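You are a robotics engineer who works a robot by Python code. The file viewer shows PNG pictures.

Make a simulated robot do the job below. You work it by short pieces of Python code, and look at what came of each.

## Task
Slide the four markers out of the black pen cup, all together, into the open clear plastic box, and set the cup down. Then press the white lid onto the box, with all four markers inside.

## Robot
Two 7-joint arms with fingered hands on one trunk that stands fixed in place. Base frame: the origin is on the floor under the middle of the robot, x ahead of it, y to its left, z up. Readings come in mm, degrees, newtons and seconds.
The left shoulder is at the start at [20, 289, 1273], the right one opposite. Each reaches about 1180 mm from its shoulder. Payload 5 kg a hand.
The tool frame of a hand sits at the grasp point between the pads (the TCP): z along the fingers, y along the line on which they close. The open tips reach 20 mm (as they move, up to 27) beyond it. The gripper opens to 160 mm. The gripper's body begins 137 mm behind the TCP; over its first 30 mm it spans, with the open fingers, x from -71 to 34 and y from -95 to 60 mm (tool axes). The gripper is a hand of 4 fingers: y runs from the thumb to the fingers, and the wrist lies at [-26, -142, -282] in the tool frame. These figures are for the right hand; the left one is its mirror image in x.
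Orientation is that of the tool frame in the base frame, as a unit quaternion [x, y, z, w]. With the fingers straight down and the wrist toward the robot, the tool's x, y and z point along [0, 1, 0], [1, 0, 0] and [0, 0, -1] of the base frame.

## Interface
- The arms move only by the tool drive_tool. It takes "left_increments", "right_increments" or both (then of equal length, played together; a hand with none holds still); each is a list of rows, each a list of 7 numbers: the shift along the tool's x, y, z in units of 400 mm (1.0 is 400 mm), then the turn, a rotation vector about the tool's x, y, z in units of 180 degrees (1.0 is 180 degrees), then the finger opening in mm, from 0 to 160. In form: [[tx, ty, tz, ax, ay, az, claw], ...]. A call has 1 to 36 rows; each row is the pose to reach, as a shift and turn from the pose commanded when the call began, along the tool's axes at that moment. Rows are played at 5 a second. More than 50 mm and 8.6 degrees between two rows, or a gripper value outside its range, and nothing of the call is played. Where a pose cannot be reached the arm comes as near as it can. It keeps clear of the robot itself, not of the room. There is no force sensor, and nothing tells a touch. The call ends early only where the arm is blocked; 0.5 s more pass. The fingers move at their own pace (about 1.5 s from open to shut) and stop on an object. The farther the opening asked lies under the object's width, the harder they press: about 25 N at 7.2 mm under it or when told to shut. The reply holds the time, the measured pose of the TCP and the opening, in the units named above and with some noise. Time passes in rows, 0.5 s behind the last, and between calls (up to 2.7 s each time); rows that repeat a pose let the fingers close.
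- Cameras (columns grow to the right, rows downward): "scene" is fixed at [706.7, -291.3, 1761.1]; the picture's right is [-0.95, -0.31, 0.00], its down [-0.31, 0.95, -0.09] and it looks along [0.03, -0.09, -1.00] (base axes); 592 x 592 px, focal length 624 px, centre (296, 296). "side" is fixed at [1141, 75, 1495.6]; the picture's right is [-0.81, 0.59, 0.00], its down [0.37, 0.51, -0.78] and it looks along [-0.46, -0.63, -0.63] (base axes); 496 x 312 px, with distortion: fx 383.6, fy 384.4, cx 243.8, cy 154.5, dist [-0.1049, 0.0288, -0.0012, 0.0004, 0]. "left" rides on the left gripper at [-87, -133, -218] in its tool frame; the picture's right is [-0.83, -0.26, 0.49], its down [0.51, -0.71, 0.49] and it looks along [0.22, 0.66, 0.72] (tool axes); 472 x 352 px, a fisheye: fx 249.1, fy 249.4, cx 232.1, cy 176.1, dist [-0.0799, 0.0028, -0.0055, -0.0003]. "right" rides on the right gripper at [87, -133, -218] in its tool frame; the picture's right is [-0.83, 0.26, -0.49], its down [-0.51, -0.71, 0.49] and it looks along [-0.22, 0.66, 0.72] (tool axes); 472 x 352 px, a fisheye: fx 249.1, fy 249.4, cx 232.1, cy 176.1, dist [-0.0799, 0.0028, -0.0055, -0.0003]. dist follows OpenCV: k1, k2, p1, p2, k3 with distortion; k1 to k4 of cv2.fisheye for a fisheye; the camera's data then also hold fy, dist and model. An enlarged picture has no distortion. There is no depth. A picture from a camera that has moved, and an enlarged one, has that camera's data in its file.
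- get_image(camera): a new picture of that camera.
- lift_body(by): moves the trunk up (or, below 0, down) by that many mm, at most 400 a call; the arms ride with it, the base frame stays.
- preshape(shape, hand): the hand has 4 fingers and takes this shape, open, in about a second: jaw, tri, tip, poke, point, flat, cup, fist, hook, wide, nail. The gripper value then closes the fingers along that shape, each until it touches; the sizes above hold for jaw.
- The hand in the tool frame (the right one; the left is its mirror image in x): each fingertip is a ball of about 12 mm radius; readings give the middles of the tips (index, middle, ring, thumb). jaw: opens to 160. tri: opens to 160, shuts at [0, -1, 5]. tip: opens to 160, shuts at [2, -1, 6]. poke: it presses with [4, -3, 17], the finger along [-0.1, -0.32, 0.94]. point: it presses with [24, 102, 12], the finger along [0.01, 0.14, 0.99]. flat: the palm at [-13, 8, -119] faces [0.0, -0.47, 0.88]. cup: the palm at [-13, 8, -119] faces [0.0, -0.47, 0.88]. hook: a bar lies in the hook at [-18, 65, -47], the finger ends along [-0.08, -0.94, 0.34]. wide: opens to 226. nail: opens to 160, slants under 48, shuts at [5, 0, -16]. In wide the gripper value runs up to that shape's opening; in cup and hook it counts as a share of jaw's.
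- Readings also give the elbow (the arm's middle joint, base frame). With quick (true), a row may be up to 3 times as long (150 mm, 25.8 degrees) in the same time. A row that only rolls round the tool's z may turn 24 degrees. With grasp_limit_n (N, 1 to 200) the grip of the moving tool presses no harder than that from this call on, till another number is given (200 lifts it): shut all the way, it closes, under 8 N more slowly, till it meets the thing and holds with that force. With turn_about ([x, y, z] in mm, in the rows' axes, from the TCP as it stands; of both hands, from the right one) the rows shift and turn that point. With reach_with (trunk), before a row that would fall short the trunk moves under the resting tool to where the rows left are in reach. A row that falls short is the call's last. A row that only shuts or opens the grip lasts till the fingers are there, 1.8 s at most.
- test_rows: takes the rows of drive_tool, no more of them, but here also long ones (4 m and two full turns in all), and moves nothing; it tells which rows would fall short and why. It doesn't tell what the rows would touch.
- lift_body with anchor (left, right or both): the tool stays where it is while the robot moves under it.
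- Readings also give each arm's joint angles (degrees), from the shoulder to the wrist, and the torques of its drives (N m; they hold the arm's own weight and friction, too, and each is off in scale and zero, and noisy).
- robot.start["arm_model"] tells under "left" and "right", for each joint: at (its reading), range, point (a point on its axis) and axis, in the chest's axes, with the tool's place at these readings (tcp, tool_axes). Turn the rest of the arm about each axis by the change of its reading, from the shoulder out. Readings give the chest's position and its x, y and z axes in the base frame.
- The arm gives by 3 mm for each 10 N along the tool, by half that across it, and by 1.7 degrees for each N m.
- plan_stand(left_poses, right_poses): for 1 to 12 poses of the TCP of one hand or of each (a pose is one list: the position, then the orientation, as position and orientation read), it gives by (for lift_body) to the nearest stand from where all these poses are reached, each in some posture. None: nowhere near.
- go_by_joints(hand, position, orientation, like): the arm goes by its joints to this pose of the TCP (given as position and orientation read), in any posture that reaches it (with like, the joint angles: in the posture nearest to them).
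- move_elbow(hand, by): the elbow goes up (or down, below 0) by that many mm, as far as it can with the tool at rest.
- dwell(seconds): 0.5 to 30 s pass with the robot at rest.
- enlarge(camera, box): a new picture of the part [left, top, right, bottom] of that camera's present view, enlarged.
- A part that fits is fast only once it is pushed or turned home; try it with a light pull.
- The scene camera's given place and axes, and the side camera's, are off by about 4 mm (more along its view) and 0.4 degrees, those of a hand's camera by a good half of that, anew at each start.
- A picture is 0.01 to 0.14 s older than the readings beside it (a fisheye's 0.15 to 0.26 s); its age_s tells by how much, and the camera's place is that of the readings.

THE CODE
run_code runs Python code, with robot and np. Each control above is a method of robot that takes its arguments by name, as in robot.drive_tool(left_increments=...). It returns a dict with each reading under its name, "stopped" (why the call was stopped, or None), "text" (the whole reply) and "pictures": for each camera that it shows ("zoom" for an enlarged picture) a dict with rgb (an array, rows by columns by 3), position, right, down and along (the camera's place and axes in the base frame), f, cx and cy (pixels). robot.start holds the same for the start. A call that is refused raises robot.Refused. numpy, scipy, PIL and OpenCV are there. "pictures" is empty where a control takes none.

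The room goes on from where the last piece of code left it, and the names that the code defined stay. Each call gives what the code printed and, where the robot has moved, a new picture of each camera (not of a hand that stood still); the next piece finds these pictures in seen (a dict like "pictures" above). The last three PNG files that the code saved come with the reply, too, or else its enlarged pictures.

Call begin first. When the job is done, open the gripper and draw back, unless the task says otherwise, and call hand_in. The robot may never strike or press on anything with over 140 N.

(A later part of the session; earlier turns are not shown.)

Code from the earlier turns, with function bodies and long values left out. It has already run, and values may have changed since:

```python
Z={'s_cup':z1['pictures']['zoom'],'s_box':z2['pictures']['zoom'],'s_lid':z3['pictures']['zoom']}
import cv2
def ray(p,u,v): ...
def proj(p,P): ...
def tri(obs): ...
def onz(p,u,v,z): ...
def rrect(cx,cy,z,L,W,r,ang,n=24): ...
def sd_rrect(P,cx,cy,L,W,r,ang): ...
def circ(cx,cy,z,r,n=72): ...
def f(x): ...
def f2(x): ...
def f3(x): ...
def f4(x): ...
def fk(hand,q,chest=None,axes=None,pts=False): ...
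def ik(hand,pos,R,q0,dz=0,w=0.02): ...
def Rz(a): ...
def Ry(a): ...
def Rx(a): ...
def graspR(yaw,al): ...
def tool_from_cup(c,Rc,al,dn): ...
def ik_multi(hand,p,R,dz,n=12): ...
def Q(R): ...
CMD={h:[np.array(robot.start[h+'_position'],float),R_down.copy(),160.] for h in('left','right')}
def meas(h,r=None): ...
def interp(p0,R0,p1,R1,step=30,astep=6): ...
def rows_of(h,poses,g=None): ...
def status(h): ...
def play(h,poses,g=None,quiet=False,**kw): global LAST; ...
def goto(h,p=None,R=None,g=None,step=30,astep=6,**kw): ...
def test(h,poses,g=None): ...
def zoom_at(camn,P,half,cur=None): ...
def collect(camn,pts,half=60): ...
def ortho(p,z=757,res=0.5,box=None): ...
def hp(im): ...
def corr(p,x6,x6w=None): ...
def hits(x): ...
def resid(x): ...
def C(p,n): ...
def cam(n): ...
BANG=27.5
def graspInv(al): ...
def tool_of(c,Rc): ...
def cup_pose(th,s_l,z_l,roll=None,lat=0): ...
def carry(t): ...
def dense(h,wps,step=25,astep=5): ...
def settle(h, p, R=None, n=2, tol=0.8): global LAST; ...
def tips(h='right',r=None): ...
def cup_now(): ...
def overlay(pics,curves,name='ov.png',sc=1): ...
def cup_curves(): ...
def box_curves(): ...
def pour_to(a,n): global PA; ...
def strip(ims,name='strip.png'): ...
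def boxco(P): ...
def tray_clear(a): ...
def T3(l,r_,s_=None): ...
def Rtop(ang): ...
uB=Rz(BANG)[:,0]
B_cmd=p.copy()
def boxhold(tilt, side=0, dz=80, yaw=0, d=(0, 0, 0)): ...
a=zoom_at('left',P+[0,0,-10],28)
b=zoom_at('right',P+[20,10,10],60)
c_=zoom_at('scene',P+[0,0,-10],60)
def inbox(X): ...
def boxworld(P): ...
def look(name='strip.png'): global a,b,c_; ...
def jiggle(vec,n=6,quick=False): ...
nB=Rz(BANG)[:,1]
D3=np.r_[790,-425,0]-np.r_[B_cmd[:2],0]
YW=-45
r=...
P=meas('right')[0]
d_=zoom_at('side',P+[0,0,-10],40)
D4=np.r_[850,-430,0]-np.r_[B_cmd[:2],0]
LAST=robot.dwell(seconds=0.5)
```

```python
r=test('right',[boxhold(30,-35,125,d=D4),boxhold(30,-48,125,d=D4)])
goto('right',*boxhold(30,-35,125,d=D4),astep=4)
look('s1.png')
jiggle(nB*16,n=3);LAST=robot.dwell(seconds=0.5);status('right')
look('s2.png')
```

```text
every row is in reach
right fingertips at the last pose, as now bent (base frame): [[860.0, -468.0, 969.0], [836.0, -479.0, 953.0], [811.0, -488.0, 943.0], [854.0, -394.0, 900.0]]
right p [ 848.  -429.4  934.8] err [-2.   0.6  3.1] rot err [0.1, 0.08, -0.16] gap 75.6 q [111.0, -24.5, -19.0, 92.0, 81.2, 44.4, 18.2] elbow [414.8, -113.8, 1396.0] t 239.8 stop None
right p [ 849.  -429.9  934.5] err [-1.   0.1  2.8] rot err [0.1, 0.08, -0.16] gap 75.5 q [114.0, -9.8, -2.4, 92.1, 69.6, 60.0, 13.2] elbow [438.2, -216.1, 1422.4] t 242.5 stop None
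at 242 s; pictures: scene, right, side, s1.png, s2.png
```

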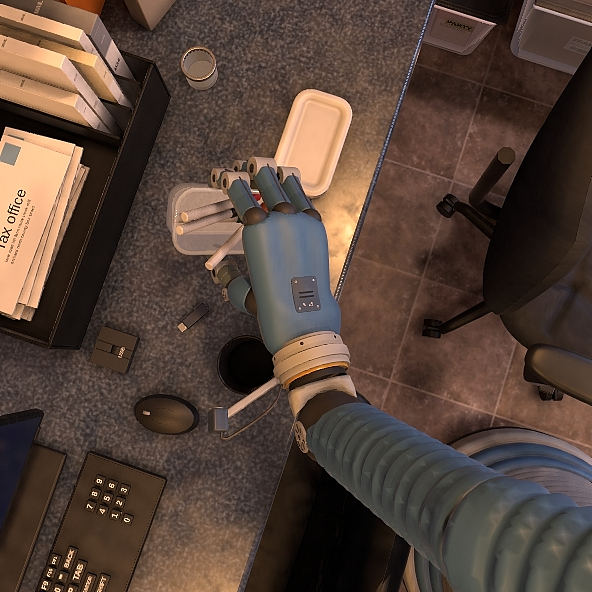

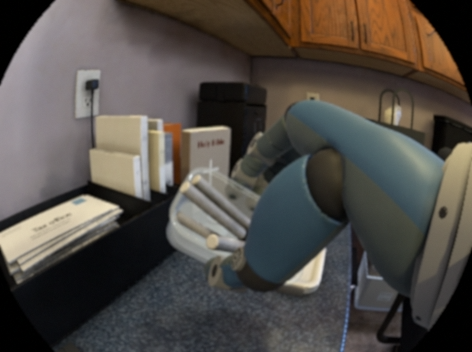

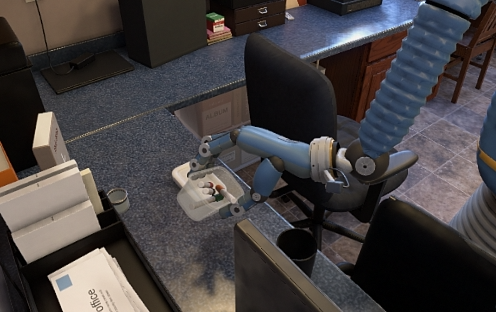

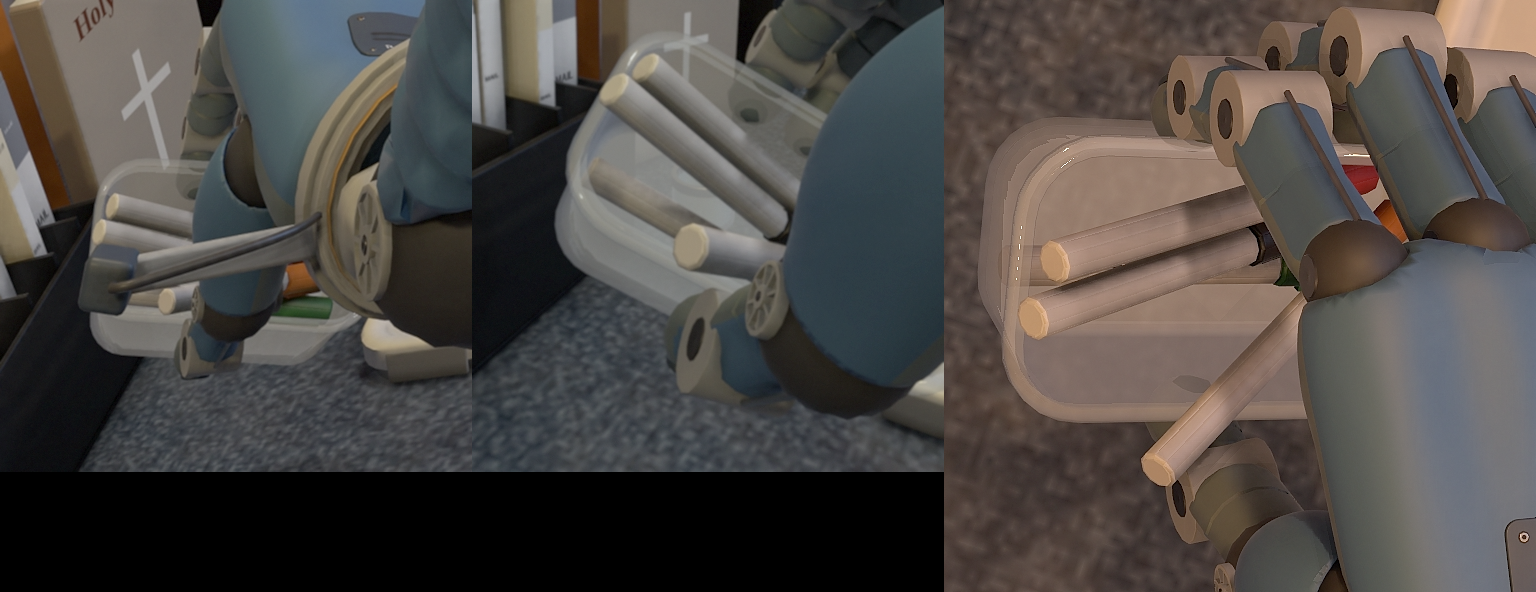

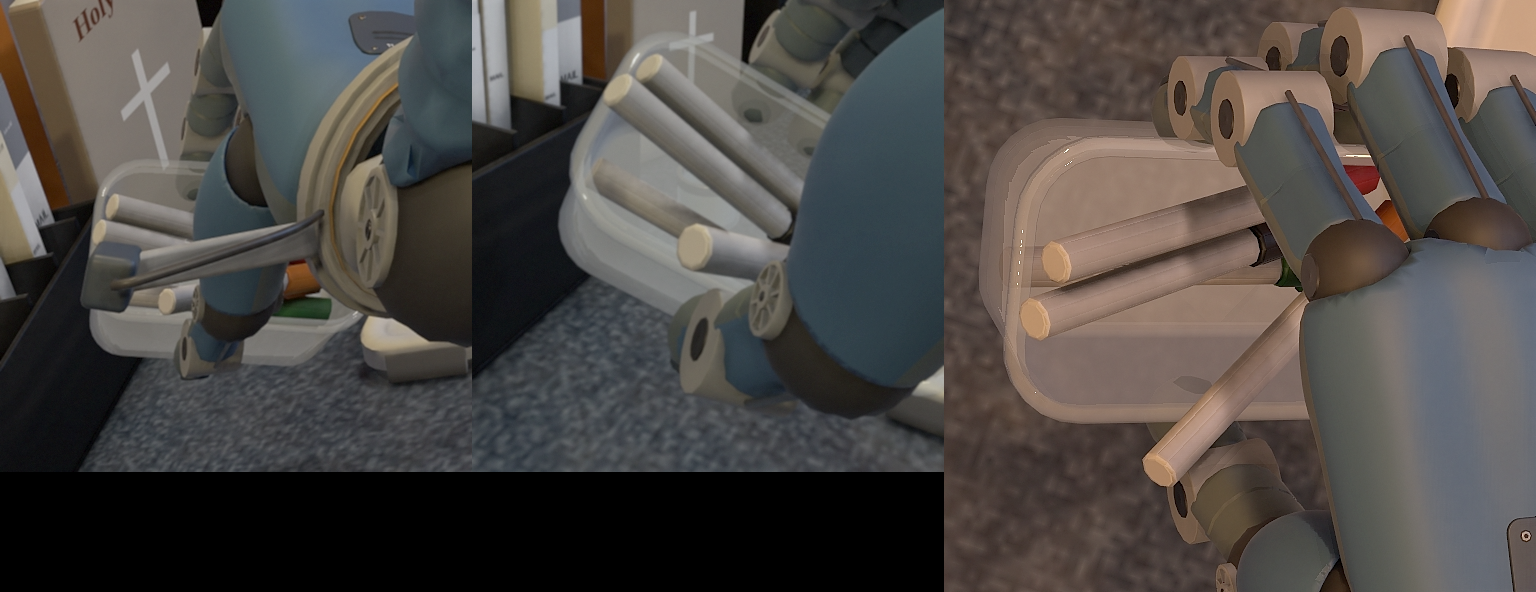

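```python
goto('right',*boxhold(25,-15,115,d=D4),astep=3)
goto('right',*boxhold(18,5,110,d=D4),astep=3)
LAST=robot.dwell(seconds=0.5)
look('s1.png')
P=meas('right')[0];d_=zoom_at('side',P+[0,0,-10],40);strip([d_],'s2.png')
```

```text
right p [ 849.  -430.8  924.2] err [-1.  -0.8  2.5] rot err [0.14, -0.02, -0.15] gap 75.5 q [122.1, 0.2, -1.2, 95.6, 62.5, 39.2, 3.2] elbow [414.8, -291.4, 1486.2] t 244.3 stop None
right p [ 849.9 -429.6  919.5] err [-0.1  0.4  2.8] rot err [-0.15, 0.15, -0.02] gap 75.6 q [124.7, 11.6, 1.6, 86.7, 96.4, 22.6, -47.3] elbow [400.6, -377.9, 1497.5] t 247.1 stop None
at 248 s; pictures: scene, right, side, s1.png, s2.png
```

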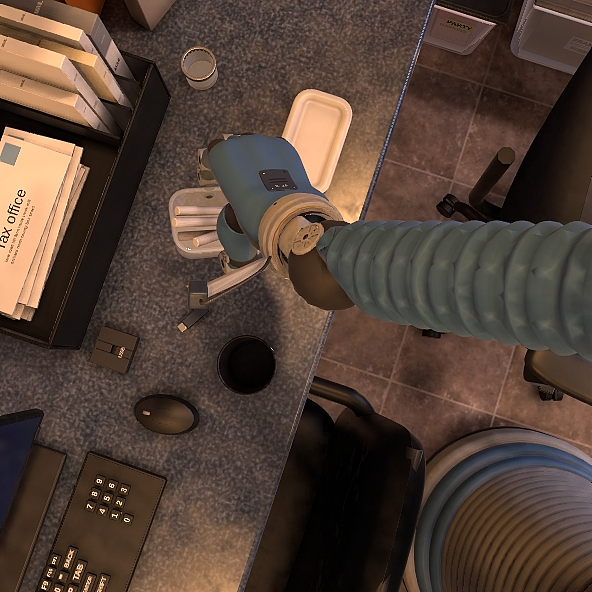

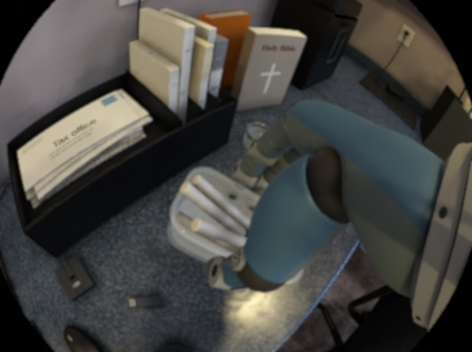

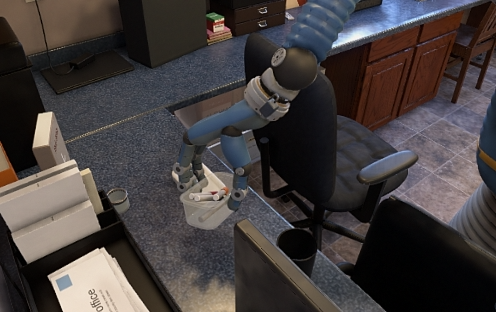

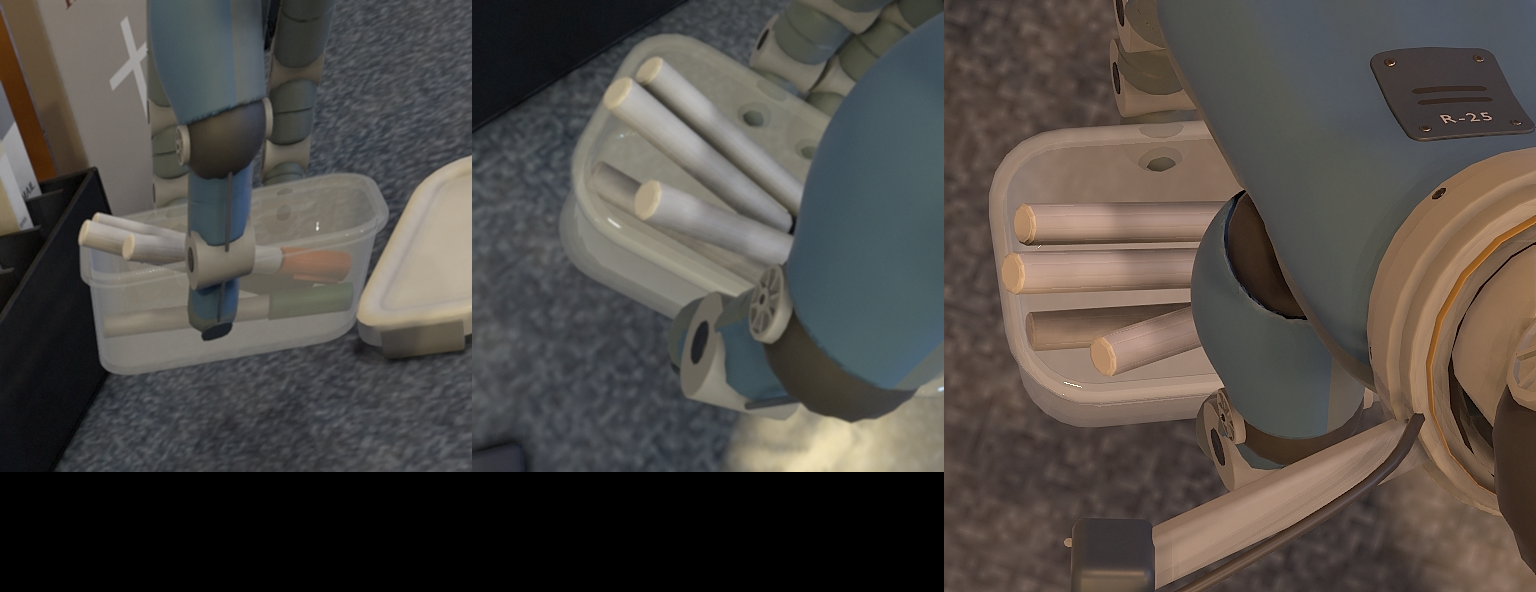

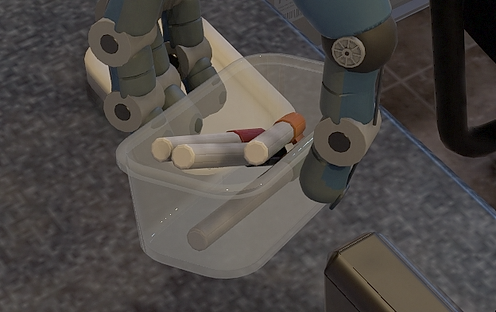

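```python
goto('right',*boxhold(42,0,110,d=D4),astep=3)
LAST=robot.dwell(seconds=0.5)
look('s1.png')
P=meas('right')[0];d_=zoom_at('side',P+[0,0,-10],40);strip([d_],'s2.png')
```

```text
right p [ 848.5 -428.4  919.2] err [-1.5  1.6  2.5] rot err [0.12, 0.2, -0.18] gap 75.6 q [121.7, 28.7, 12.5, 100.8, 26.2, 40.4, 16.2] elbow [373.9, -498.2, 1457.8] t 250.4 stop None
at 251 s; pictures: scene, right, side, s1.png, s2.png
```

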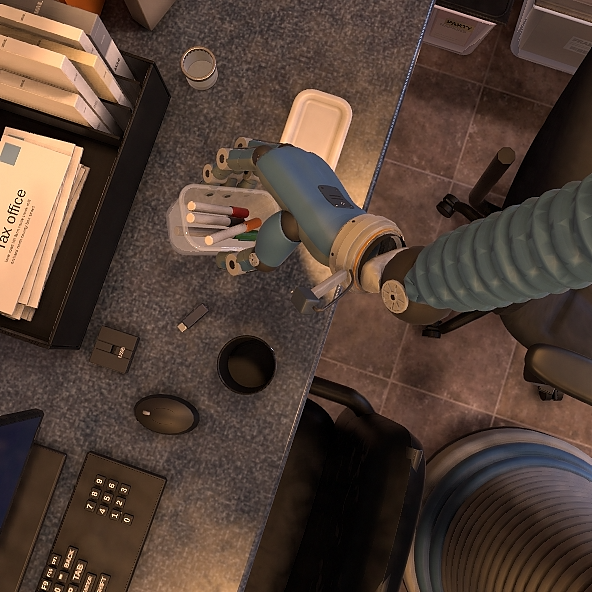

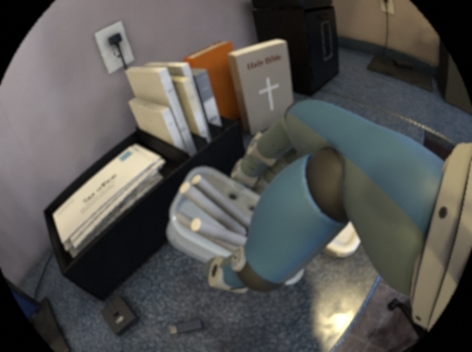

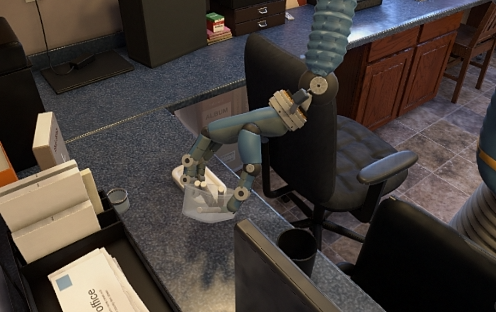

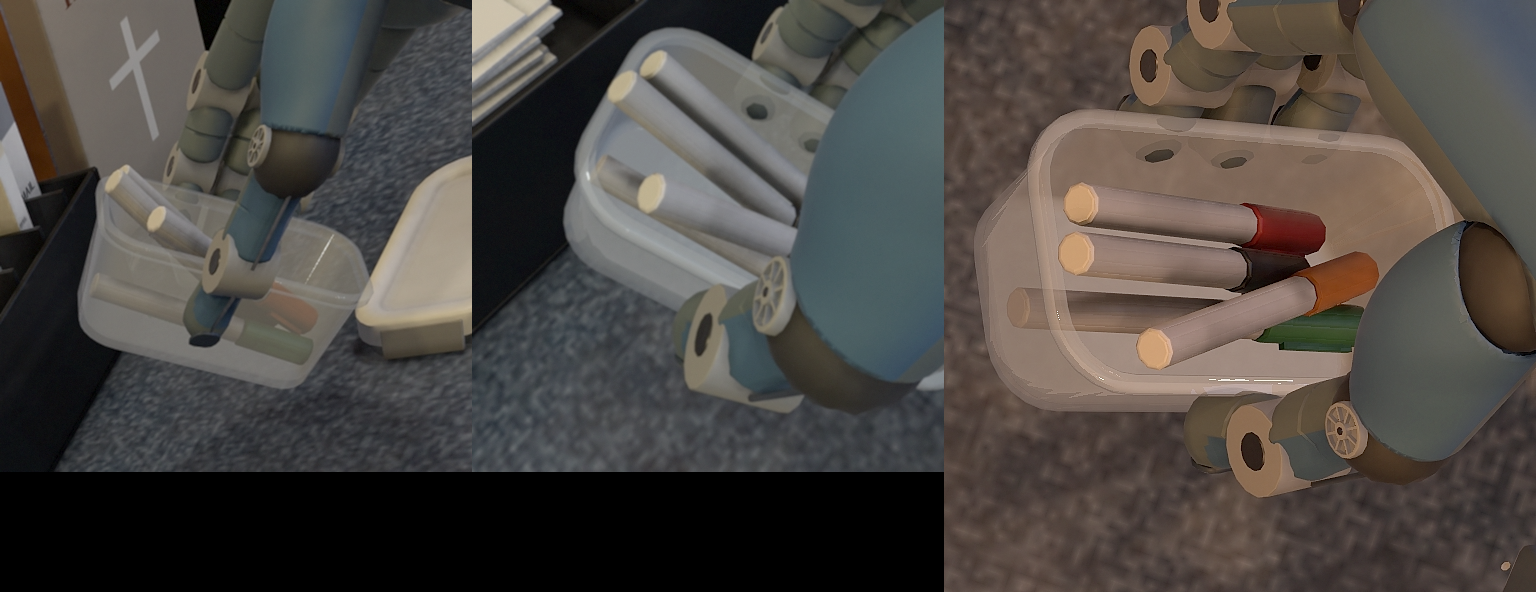

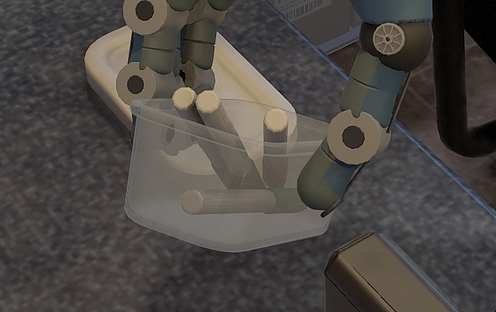

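```python
def sc(u,v): return (C(c_,'scene'),u-944,v)
def rr(u,v): return (C(b,'right'),u-472,v)
def ll(u,v): return (C(a,'left'),u,v)
def dd(u,v): return (C(d_,'side'),u,v)
for n,o in [('red tail',[sc(1080,203),rr(653,65),dd(184,98)]),('black tail',[sc(1075,254),rr(621,87),dd(208,102),ll(114,178)]),('orange tail',[sc(1154,348),rr(650,193),dd(276,121),ll(156,219)]),
            ('green tail',[sc(1017,307),rr(603,170),dd(190,202),ll(93,284)]),('orange tip',[sc(1366,272),ll(311,325)]),('orange j',[sc(1310,293),ll(268,292)]),('green j',[sc(1265,322),ll(241,330),dd(275,201)]),('black j',[sc(1245,270),dd(255,180)])]:
    X,res=tri(o);print(n,inbox(X),np.abs(res).max().round(1))
overlay([(c_,'scene'),(b,'right'),(a,'left')],[(boxworld(c),col) for c,col in box_curves()])
```

```text
red tail [12.1 17.2 71.6] 1.0
black tail [ 4.4  0.2 75.3] 1.6
orange tail [ 27.9 -28.6  74.7] 1.4
green tail [16.8 -1.6 21.9] 2.6
orange tip [155.8  12.2  27.1] 0.9
orange j [115.6  -0.7  43.7] 1.0
green j [110.4  -7.3  23. ] 2.2
black j [102.4   7.   31.1] 2.5
at 251 s; pictures: ov.png
```

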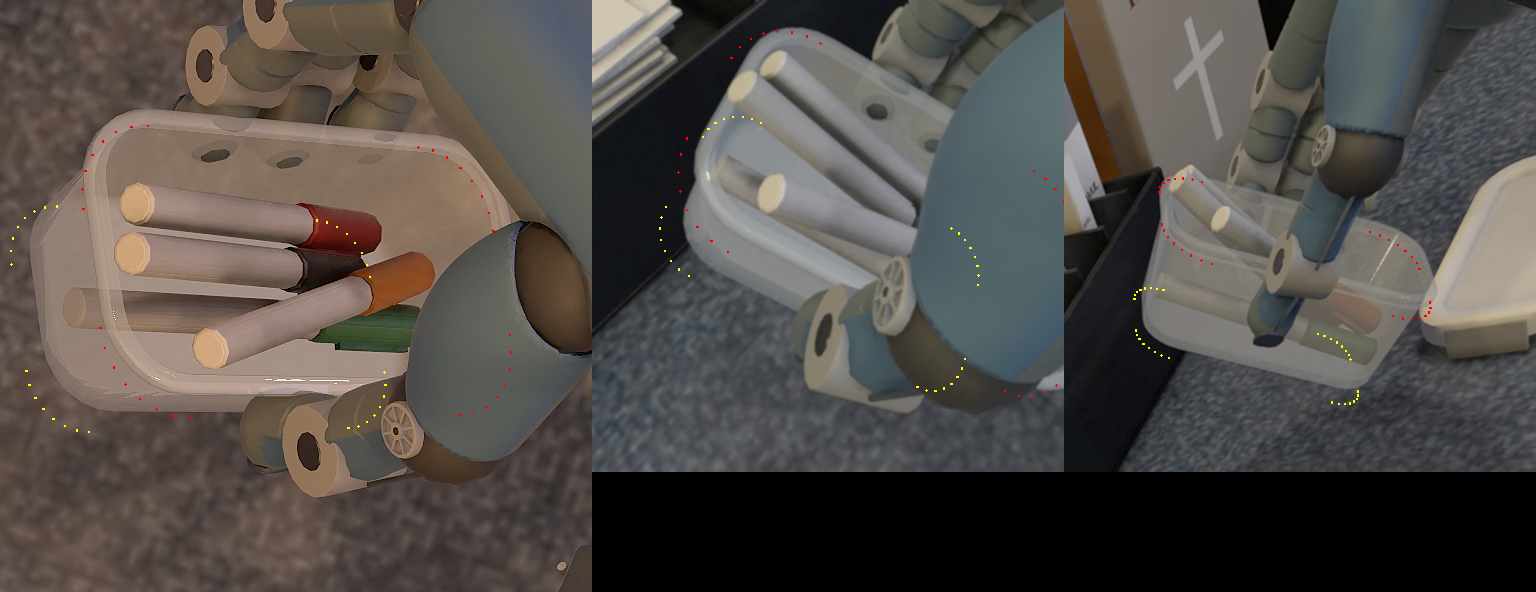

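```python
goto('right',*boxhold(47,4,110,d=D4),astep=2)
jiggle(uB*21,n=3);LAST=robot.dwell(seconds=0.5);status('right')
look('s1.png')
```

```text
right p [ 848.6 -428.7  919.6] err [-1.4  1.3  2.9] rot err [0.02, -0.1, 0.09] gap 75.6 q [119.9, 36.0, 15.8, 101.0, 14.9, 39.3, 20.0] elbow [355.5, -542.6, 1433.1] t 252.3 stop None
right p [ 850.8 -430.7  920.9] err [ 0.8 -0.7  4.2] rot err [0.02, -0.1, 0.09] gap 75.3 q [119.9, 35.8, 15.7, 100.9, 15.0, 39.2, 20.3] elbow [352.8, -541.2, 1433.5] t 254.9 stop None
at 255 s; pictures: scene, right, side, s1.png
```

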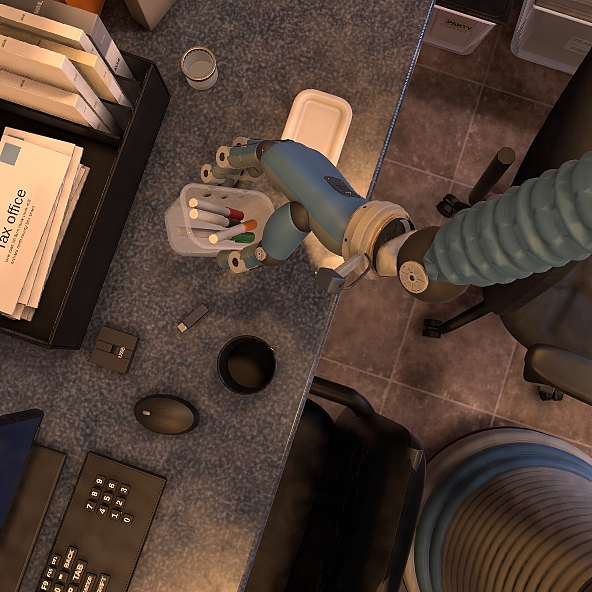

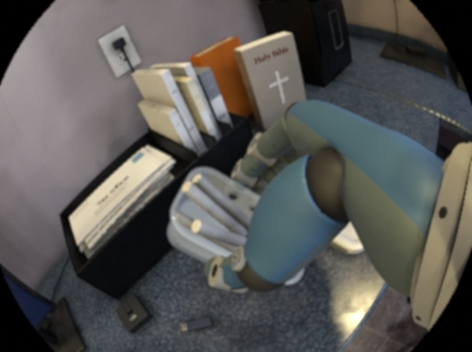

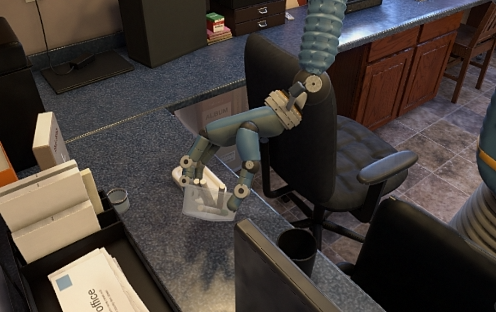

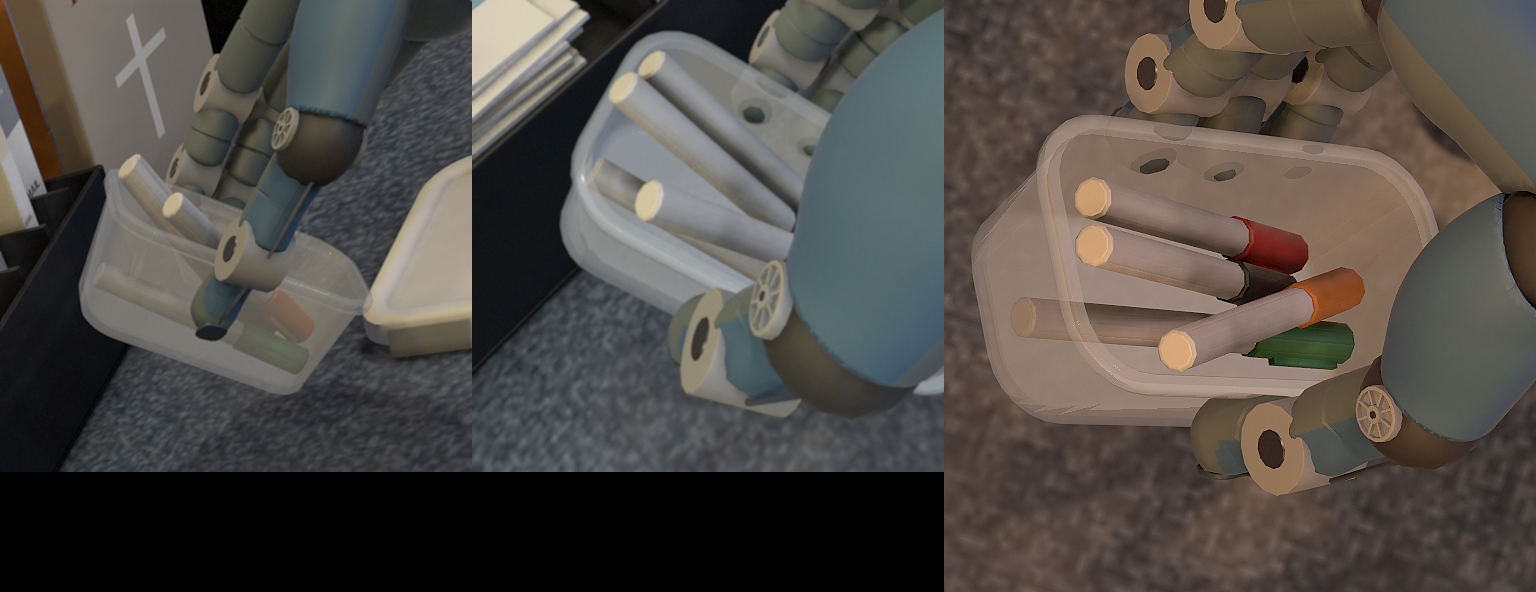

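```python
D5=np.r_[850,-450,0]-np.r_[B_cmd[:2],0]
wp=[boxhold(15,0,130,d=D5),boxhold(3,-20,135,yaw=10,d=D5),boxhold(0,-45,135,yaw=15,d=D5)]
r=test('right',wp+[boxhold(0,-55,135,yaw=15,d=D5)])
if 'every row' in r['text']:
    play('right',dense('right',wp,astep=4))
    LAST=robot.dwell(seconds=0.5)
    look('s1.png')
    P=meas('right')[0];d_=zoom_at('side',P+[0,0,-10],40);strip([d_],'s2.png')
```

```text
every row is in reach
right fingertips at the last pose, as now bent (base frame): [[879.0, -468.0, 983.0], [857.0, -488.0, 982.0], [833.0, -504.0, 986.0], [832.0, -431.0, 901.0]]
right p [ 848.3 -448.9  945.1] err [-1.7  1.1  3.4] rot err [0.21, 0.06, 0.02] gap 75.3 q [113.5, -11.6, -6.4, 93.2, 61.3, 62.7, -11.8] elbow [436.5, -201.0, 1421.5] t 260.1 stop None
at 261 s; pictures: scene, right, side, s1.png, s2.png
```

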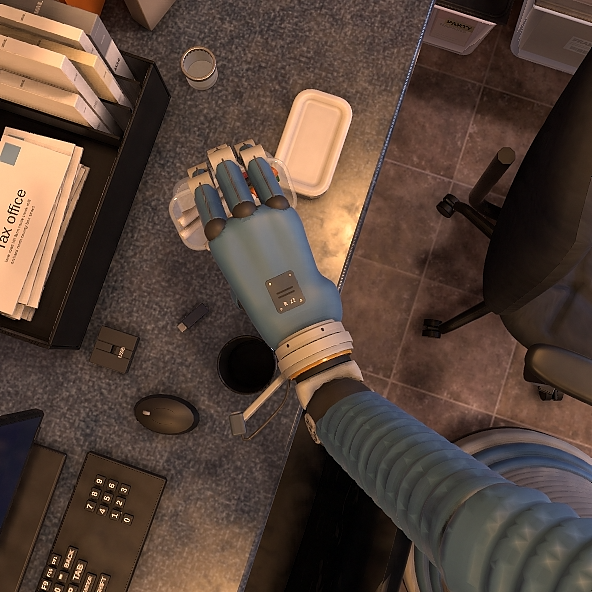

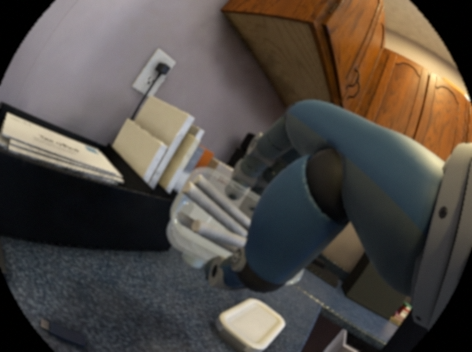

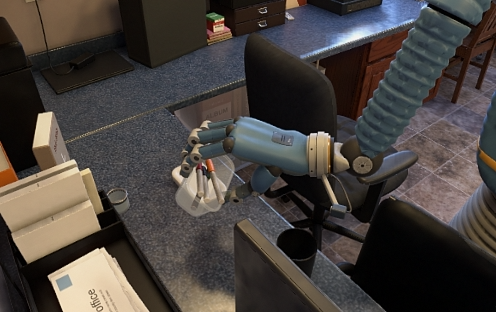

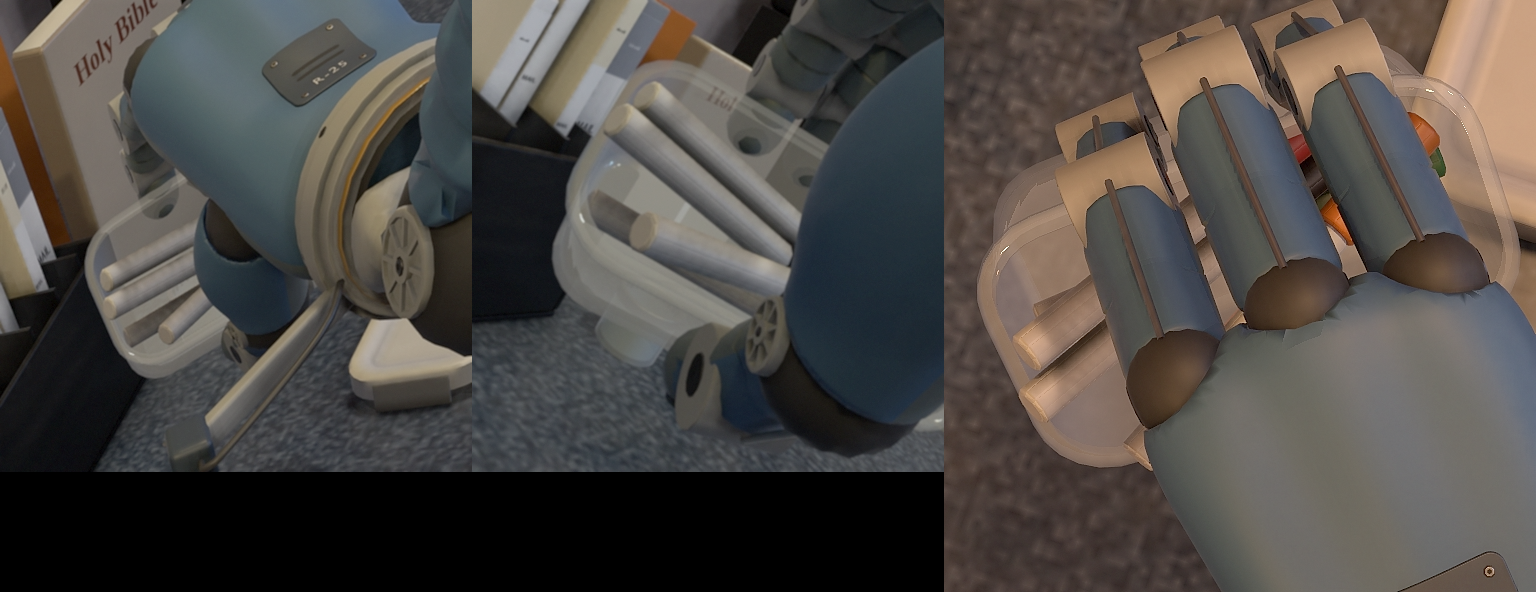

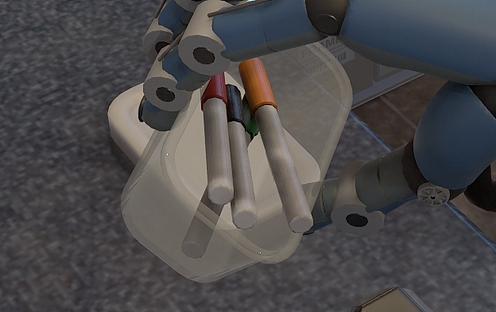

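```python
def look2(n1='s1.png'):
    global a,b,c_,d_
    P=meas('right')[0]
    a=zoom_at('left',P+[0,0,-10],30);b=zoom_at('right',P+[10,10,0],72);d_=zoom_at('side',P+[0,0,-10],40)
    strip([a,b,d_],n1)
nY=Rz(BANG+15)[:,1]
jiggle(nY*15,n=2);LAST=robot.dwell(seconds=0.5);look2()
```

```text
at 263 s; pictures: scene, side, s1.png
```

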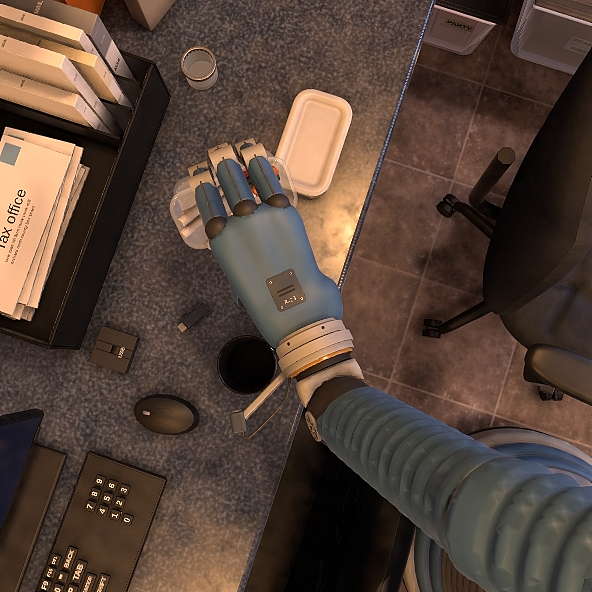

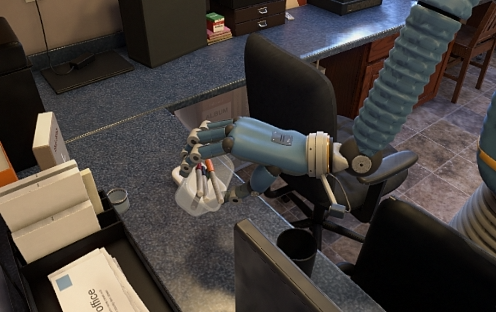

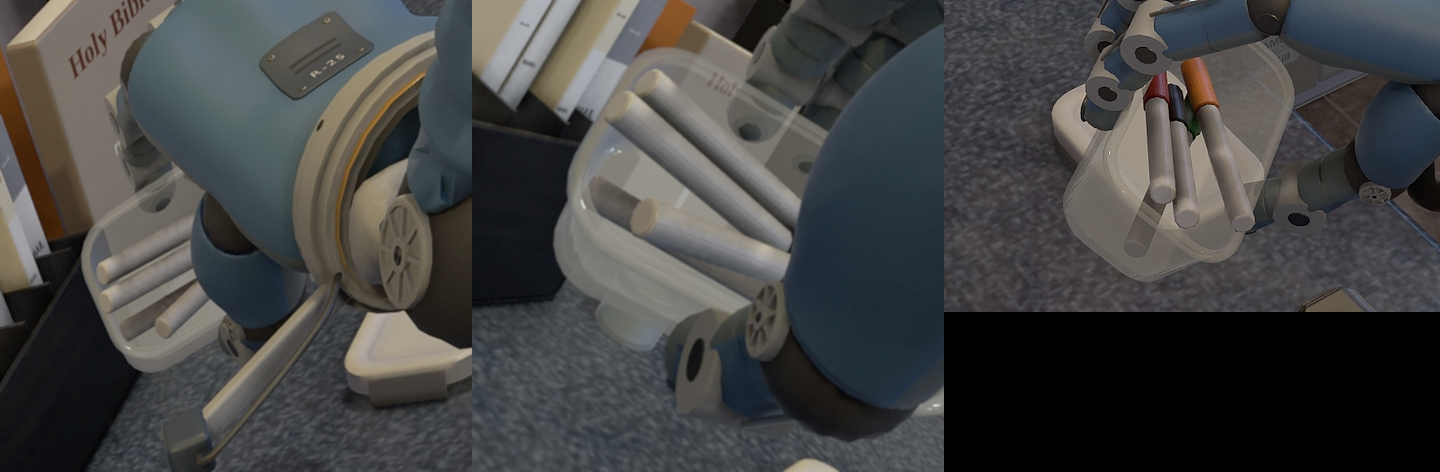

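```python
goto('right',*boxhold(0,-54,140,yaw=15,d=D5),astep=2)
look2('s0.png')
jiggle(nY*16,n=3);LAST=robot.dwell(seconds=0.5);look2();status('right')
```

```text
right p [ 848.3 -448.5  950.6] err [-1.7  1.5  3.9] rot err [0.11, 0.11, -0.02] gap 75.3 q [108.6, -11.6, -5.7, 91.0, 59.4, 74.3, -9.7] elbow [448.5, -201.1, 1386.4] t 264.9 stop None
right p [ 849.2 -449.1  949. ] err [-0.8  0.9  2.3] rot err [0.02, 0.07, -0.04] gap 75.0 q [109.0, -8.6, -2.5, 91.3, 56.9, 77.0, -11.3] elbow [452.0, -219.4, 1385.8] t 267.4 stop None
at 267 s; pictures: scene, right, side, s0.png, s1.png
```

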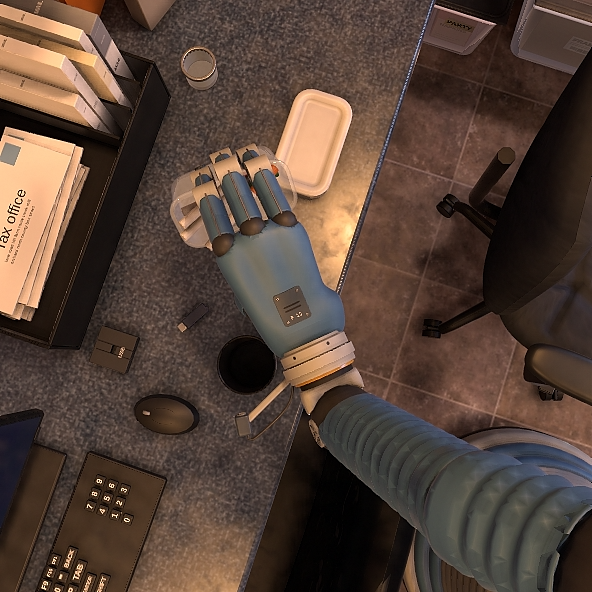

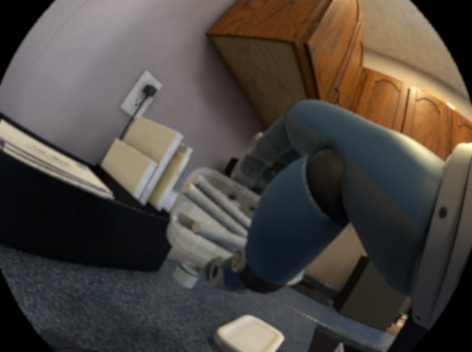

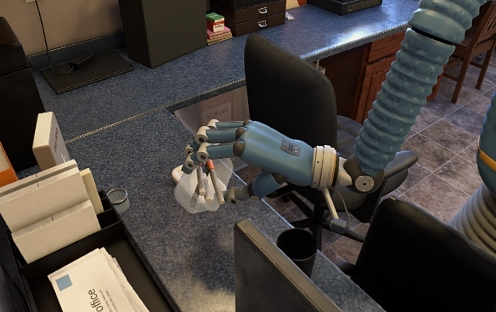

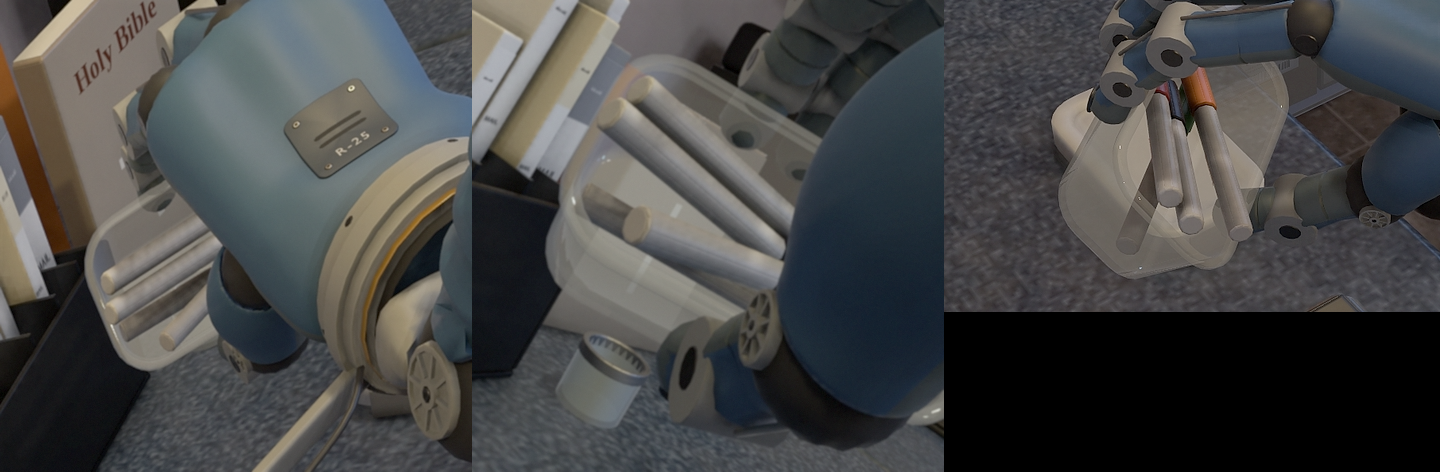

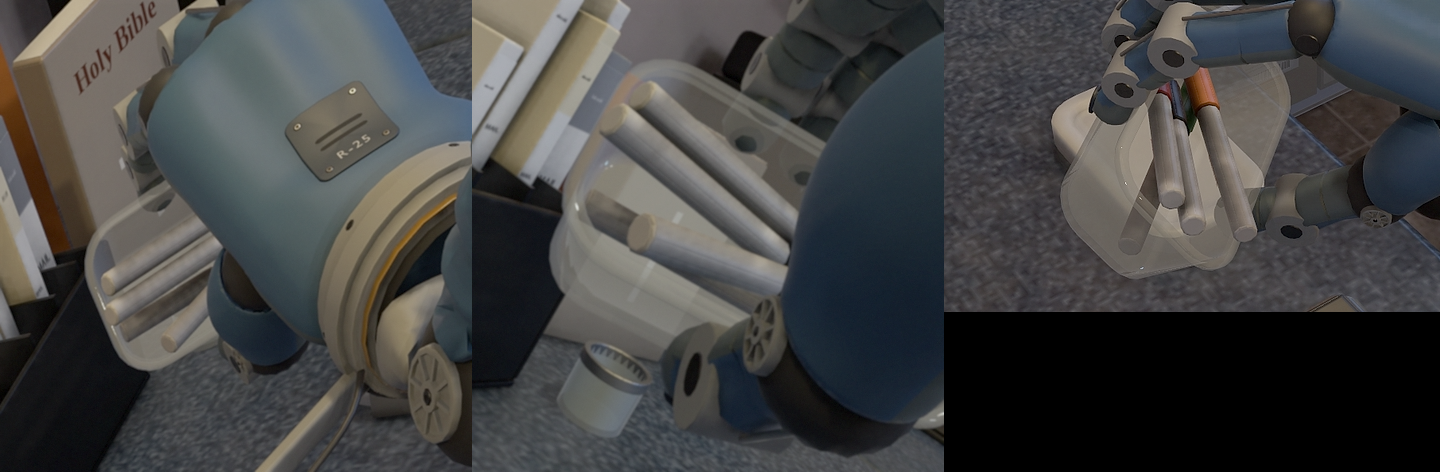

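```python
D6=np.array([-28,-6,0.])
play('right',dense('right',[boxhold(0,-20,130,yaw=8,d=D5),boxhold(0,0,60,d=D6)],astep=5))
goto('right',*boxhold(0,0,8,d=D6),step=10)
goto('right',*boxhold(0,0,-1.5,d=D6),step=2)
a=zoom_at('left',[857,-423,790],30)
p,R,_=CMD['right']
play('right',[(p,R,g) for g in (77,80,84,88,95,105,120,120)])
goto('right',p+[0,0,90],step=15)
goto('right',[760,-590,1000],Rtop(80),step=30)
LAST=robot.dwell(seconds=0.5)
Pb=[857,-423,795]
c_=zoom_at('scene',Pb,62);d_=zoom_at('side',Pb,40);b=zoom_at('right',Pb,48);a2=zoom_at('left',Pb,27)
strip([c_,d_],'s1.png');strip([b,a2,a],'s2.png')
```

```text
right p [ 865.3 -418.   868.2] err [-1.7  1.   1.5] rot err [0.06, 0.25, -0.21] gap 74.9 q [110.8, 13.4, 20.1, 66.7, 100.7, 52.8, -69.9] elbow [442.5, -381.9, 1402.1] t 271.0 stop None
right p [ 867.1 -418.1  816.1] err [0.1 0.9 1.4] rot err [0.03, 0.36, -0.21] gap 74.9 q [105.6, 12.6, 20.0, 63.4, 99.2, 50.9, -68.0] elbow [450.7, -374.8, 1361.6] t 272.9 stop None
right p [ 867.3 -419.3  808.3] err [ 0.3 -0.3  3.1] rot err [0.11, 0.03, -0.09] gap 74.7 q [104.7, 12.5, 19.9, 62.9, 98.9, 50.5, -67.7] elbow [455.2, -372.9, 1358.5] t 274.6 stop None
right p [ 865.9 -419.1  808.9] err [-1.1 -0.1  3.7] rot err [0.06, 0.25, -0.21] gap 121.3 q [104.7, 12.6, 19.9, 63.0, 98.9, 50.6, -67.7] elbow [453.0, -375.9, 1357.9] t 277.6 stop None
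right p [ 864.7 -419.1  899.2] err [-2.3 -0.1  4. ] rot err [-0.03, 0.11, -0.21] gap 121.3 q [113.2, 14.2, 20.9, 67.9, 101.0, 54.3, -71.1] elbow [433.8, -385.4, 1422.9] t 279.3 stop None
right p [ 759.5 -588.3 1003.4] err [-0.5  1.7  3.4] rot err [0.01, 0.16, 0.02] gap 121.3 q [139.2, 50.3, 14.5, 90.0, 96.8, 28.0, -139.3] elbow [236.7, -627.1, 1477.4] t 282.8 stop None
at 283 s; pictures: scene, right, side, s1.png, s2.png
```

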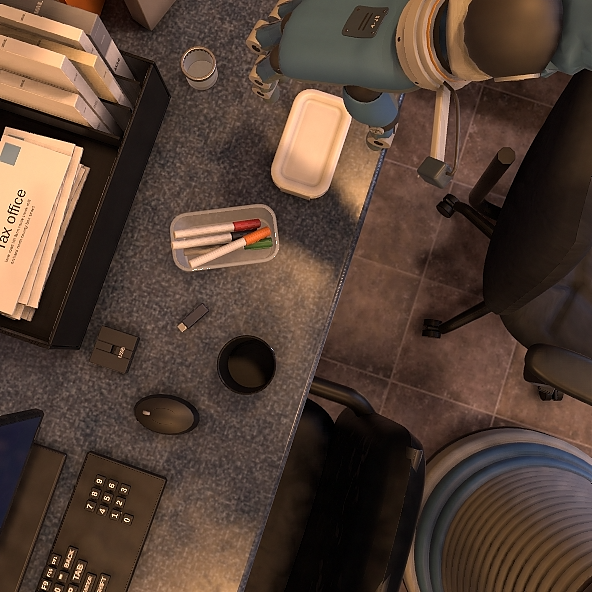

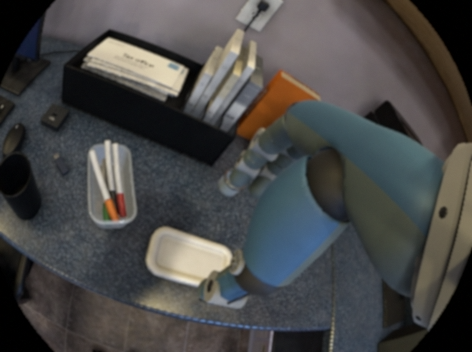

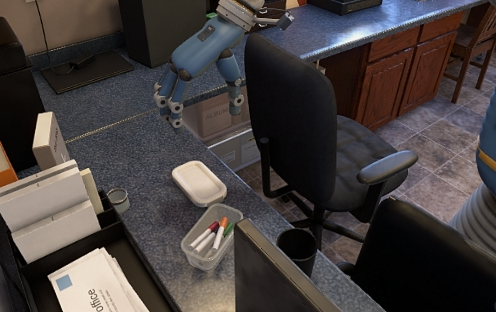

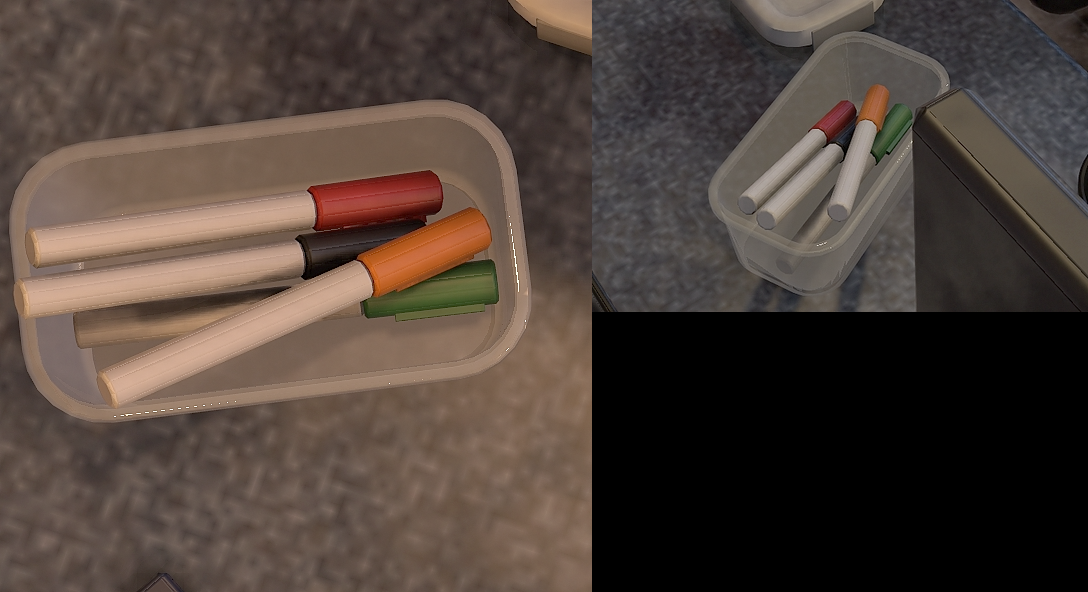

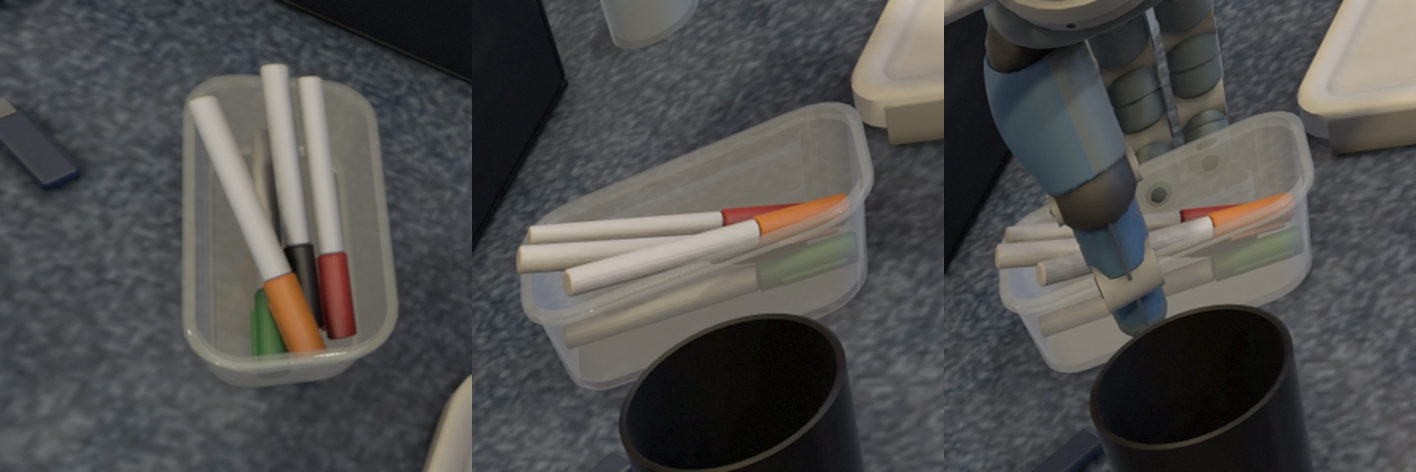

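```python
from scipy.ndimage import map_coordinates
from scipy.optimize import minimize
def rr_dense(L,W,r,ds=1.5):
    P=rrect(0,0,0,L,W,r,0,40)[:,:2];P=np.vstack([P,P[:1]])
    s=np.r_[0,np.cumsum(np.linalg.norm(np.diff(P,axis=0),axis=1))];t=np.arange(0,s[-1],ds)
    Q_=np.c_[np.interp(t,s,P[:,0]),np.interp(t,s,P[:,1])];T=np.roll(Q_,-1,0)-np.roll(Q_,1,0);T/=np.linalg.norm(T,axis=1)[:,None]
    return Q_,np.c_[T[:,1],-T[:,0]]
def fit_outline(p,x0,z,L,W,r,rng_=8,arng=6,clip=0.15,free_size=False):
    g=cv2.GaussianBlur(np.log(p['rgb'].astype(np.float32).mean(2)+8),(0,0),1.0)
    def score(x):
        Q_,N=rr_dense(*(x[3:6] if len(x)>3 else (L,W,r)));R2=Rz(x[2])[:2,:2];v=[]
        for o in(-0.7,0.7):
            P=np.c_[(Q_+N*o)@R2.T+x[:2],np.full(len(Q_),z)];uv=proj(p,P)-0.5
            v.append(map_coordinates(g,[uv[:,1],uv[:,0]],order=1,mode='nearest'))
        return -np.clip(v[0]-v[1],-0.03,clip).mean()
    best=min(((score(np.array([x0[0]+i,x0[1]+j,x0[2]+k])),i,j,k) for i in np.arange(-rng_,rng_+.1,1.3) for j in np.arange(-rng_,rng_+.1,1.3) for k in np.arange(-arng,arng+.1,1.0)))
    x=np.array(x0[:3],float)+best[1:]
    if free_size:x=np.r_[x,L,W,r]
    s=minimize(score,x,method='Nelder-Mead',options={'initial_simplex':np.vstack([x,x+np.eye(len(x))*0.7]),'xatol':.02,'fatol':1e-5})
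    return s.x,-s.fun
print('start',fit_outline(C(Z['s_box'],'scene'),[885,-417,27.5],817,163.5,91,27.8,3,2,free_size=True))
x,s_=fit_outline(C(c_,'scene'),[855,-424,26],817,163.5,91,27.8,free_size=True);print(x,s_)
BOX0=np.array([884.9,-416.8]);BOX=x[:2].copy();BANG=x[2];uB=Rz(BANG)[:,0];nB=Rz(BANG)[:,1]
S=lambda u,v:(C(c_,'scene'),u,v);Dd=lambda u,v:(C(d_,'side'),u-592,v);Rr=lambda u,v:(C(b,'right'),u,v);Ll=lambda u,v:(C(a2,'left'),u-472,v)
for n,o in [('R tail',[S(33,248),Dd(747,204),Rr(310,79),Ll(531,236)]),('K tail',[S(22,298),Dd(765,219),Rr(275,68),Ll(520,260)]),('O tail',[S(108,388),Dd(838,212),Rr(202,102),Ll(568,283)]),('G tail',[S(77,331),Dd(787,263),Rr(262,134),Ll(570,338)]),
 ('R j',[S(311,208),Dd(819,137),Rr(332,258)]),('K j',[S(299,257),Dd(837,149),Rr(299,248)]),('O j',[S(365,274),Dd(868,126),Rr(279,281),Ll(757,229)]),('G j',[S(363,298),Dd(878,156),Ll(758,272)]),
 ('R tip',[S(437,190),Dd(849,106),Rr(341,329)]),('O tip',[S(482,226),Dd(880,91),Ll(845,204)]),('G tip',[S(495,282),Dd(903,110),Ll(853,244)])]:
    X,res=tri(o);print(n,boxco(X),np.abs(res).max().round(1))
```

```text
start (array([ 885.3, -416.7,   27.6,  163.5,   90.9,   27.8]), np.float64(0.14999999105930328))
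[ 856.8 -427.3   25.8  163.7   91.    28. ] 0.14999999105930328
R tail [ 9.3 10.4 72.6] 0.6
K tail [ 4.1 -5.5 73.5] 1.0
O tail [ 27.4 -37.7  73. ] 1.3
G tail [13.5 -9.1 22.8] 1.1
R j [95.9 20.1 31.7] 0.8
K j [90.6  3.9 35. ] 1.0
O j [111.1  -6.1  40.7] 1.2
G j [107.8 -11.5  20.8] 2.4
R tip [134.9  22.6  21.3] 2.0
O tip [150.1   8.6  26.3] 0.4
G tip [151.   -8.2  15.5] 1.2
at 283 s; pictures: none, as the robot has not moved
```

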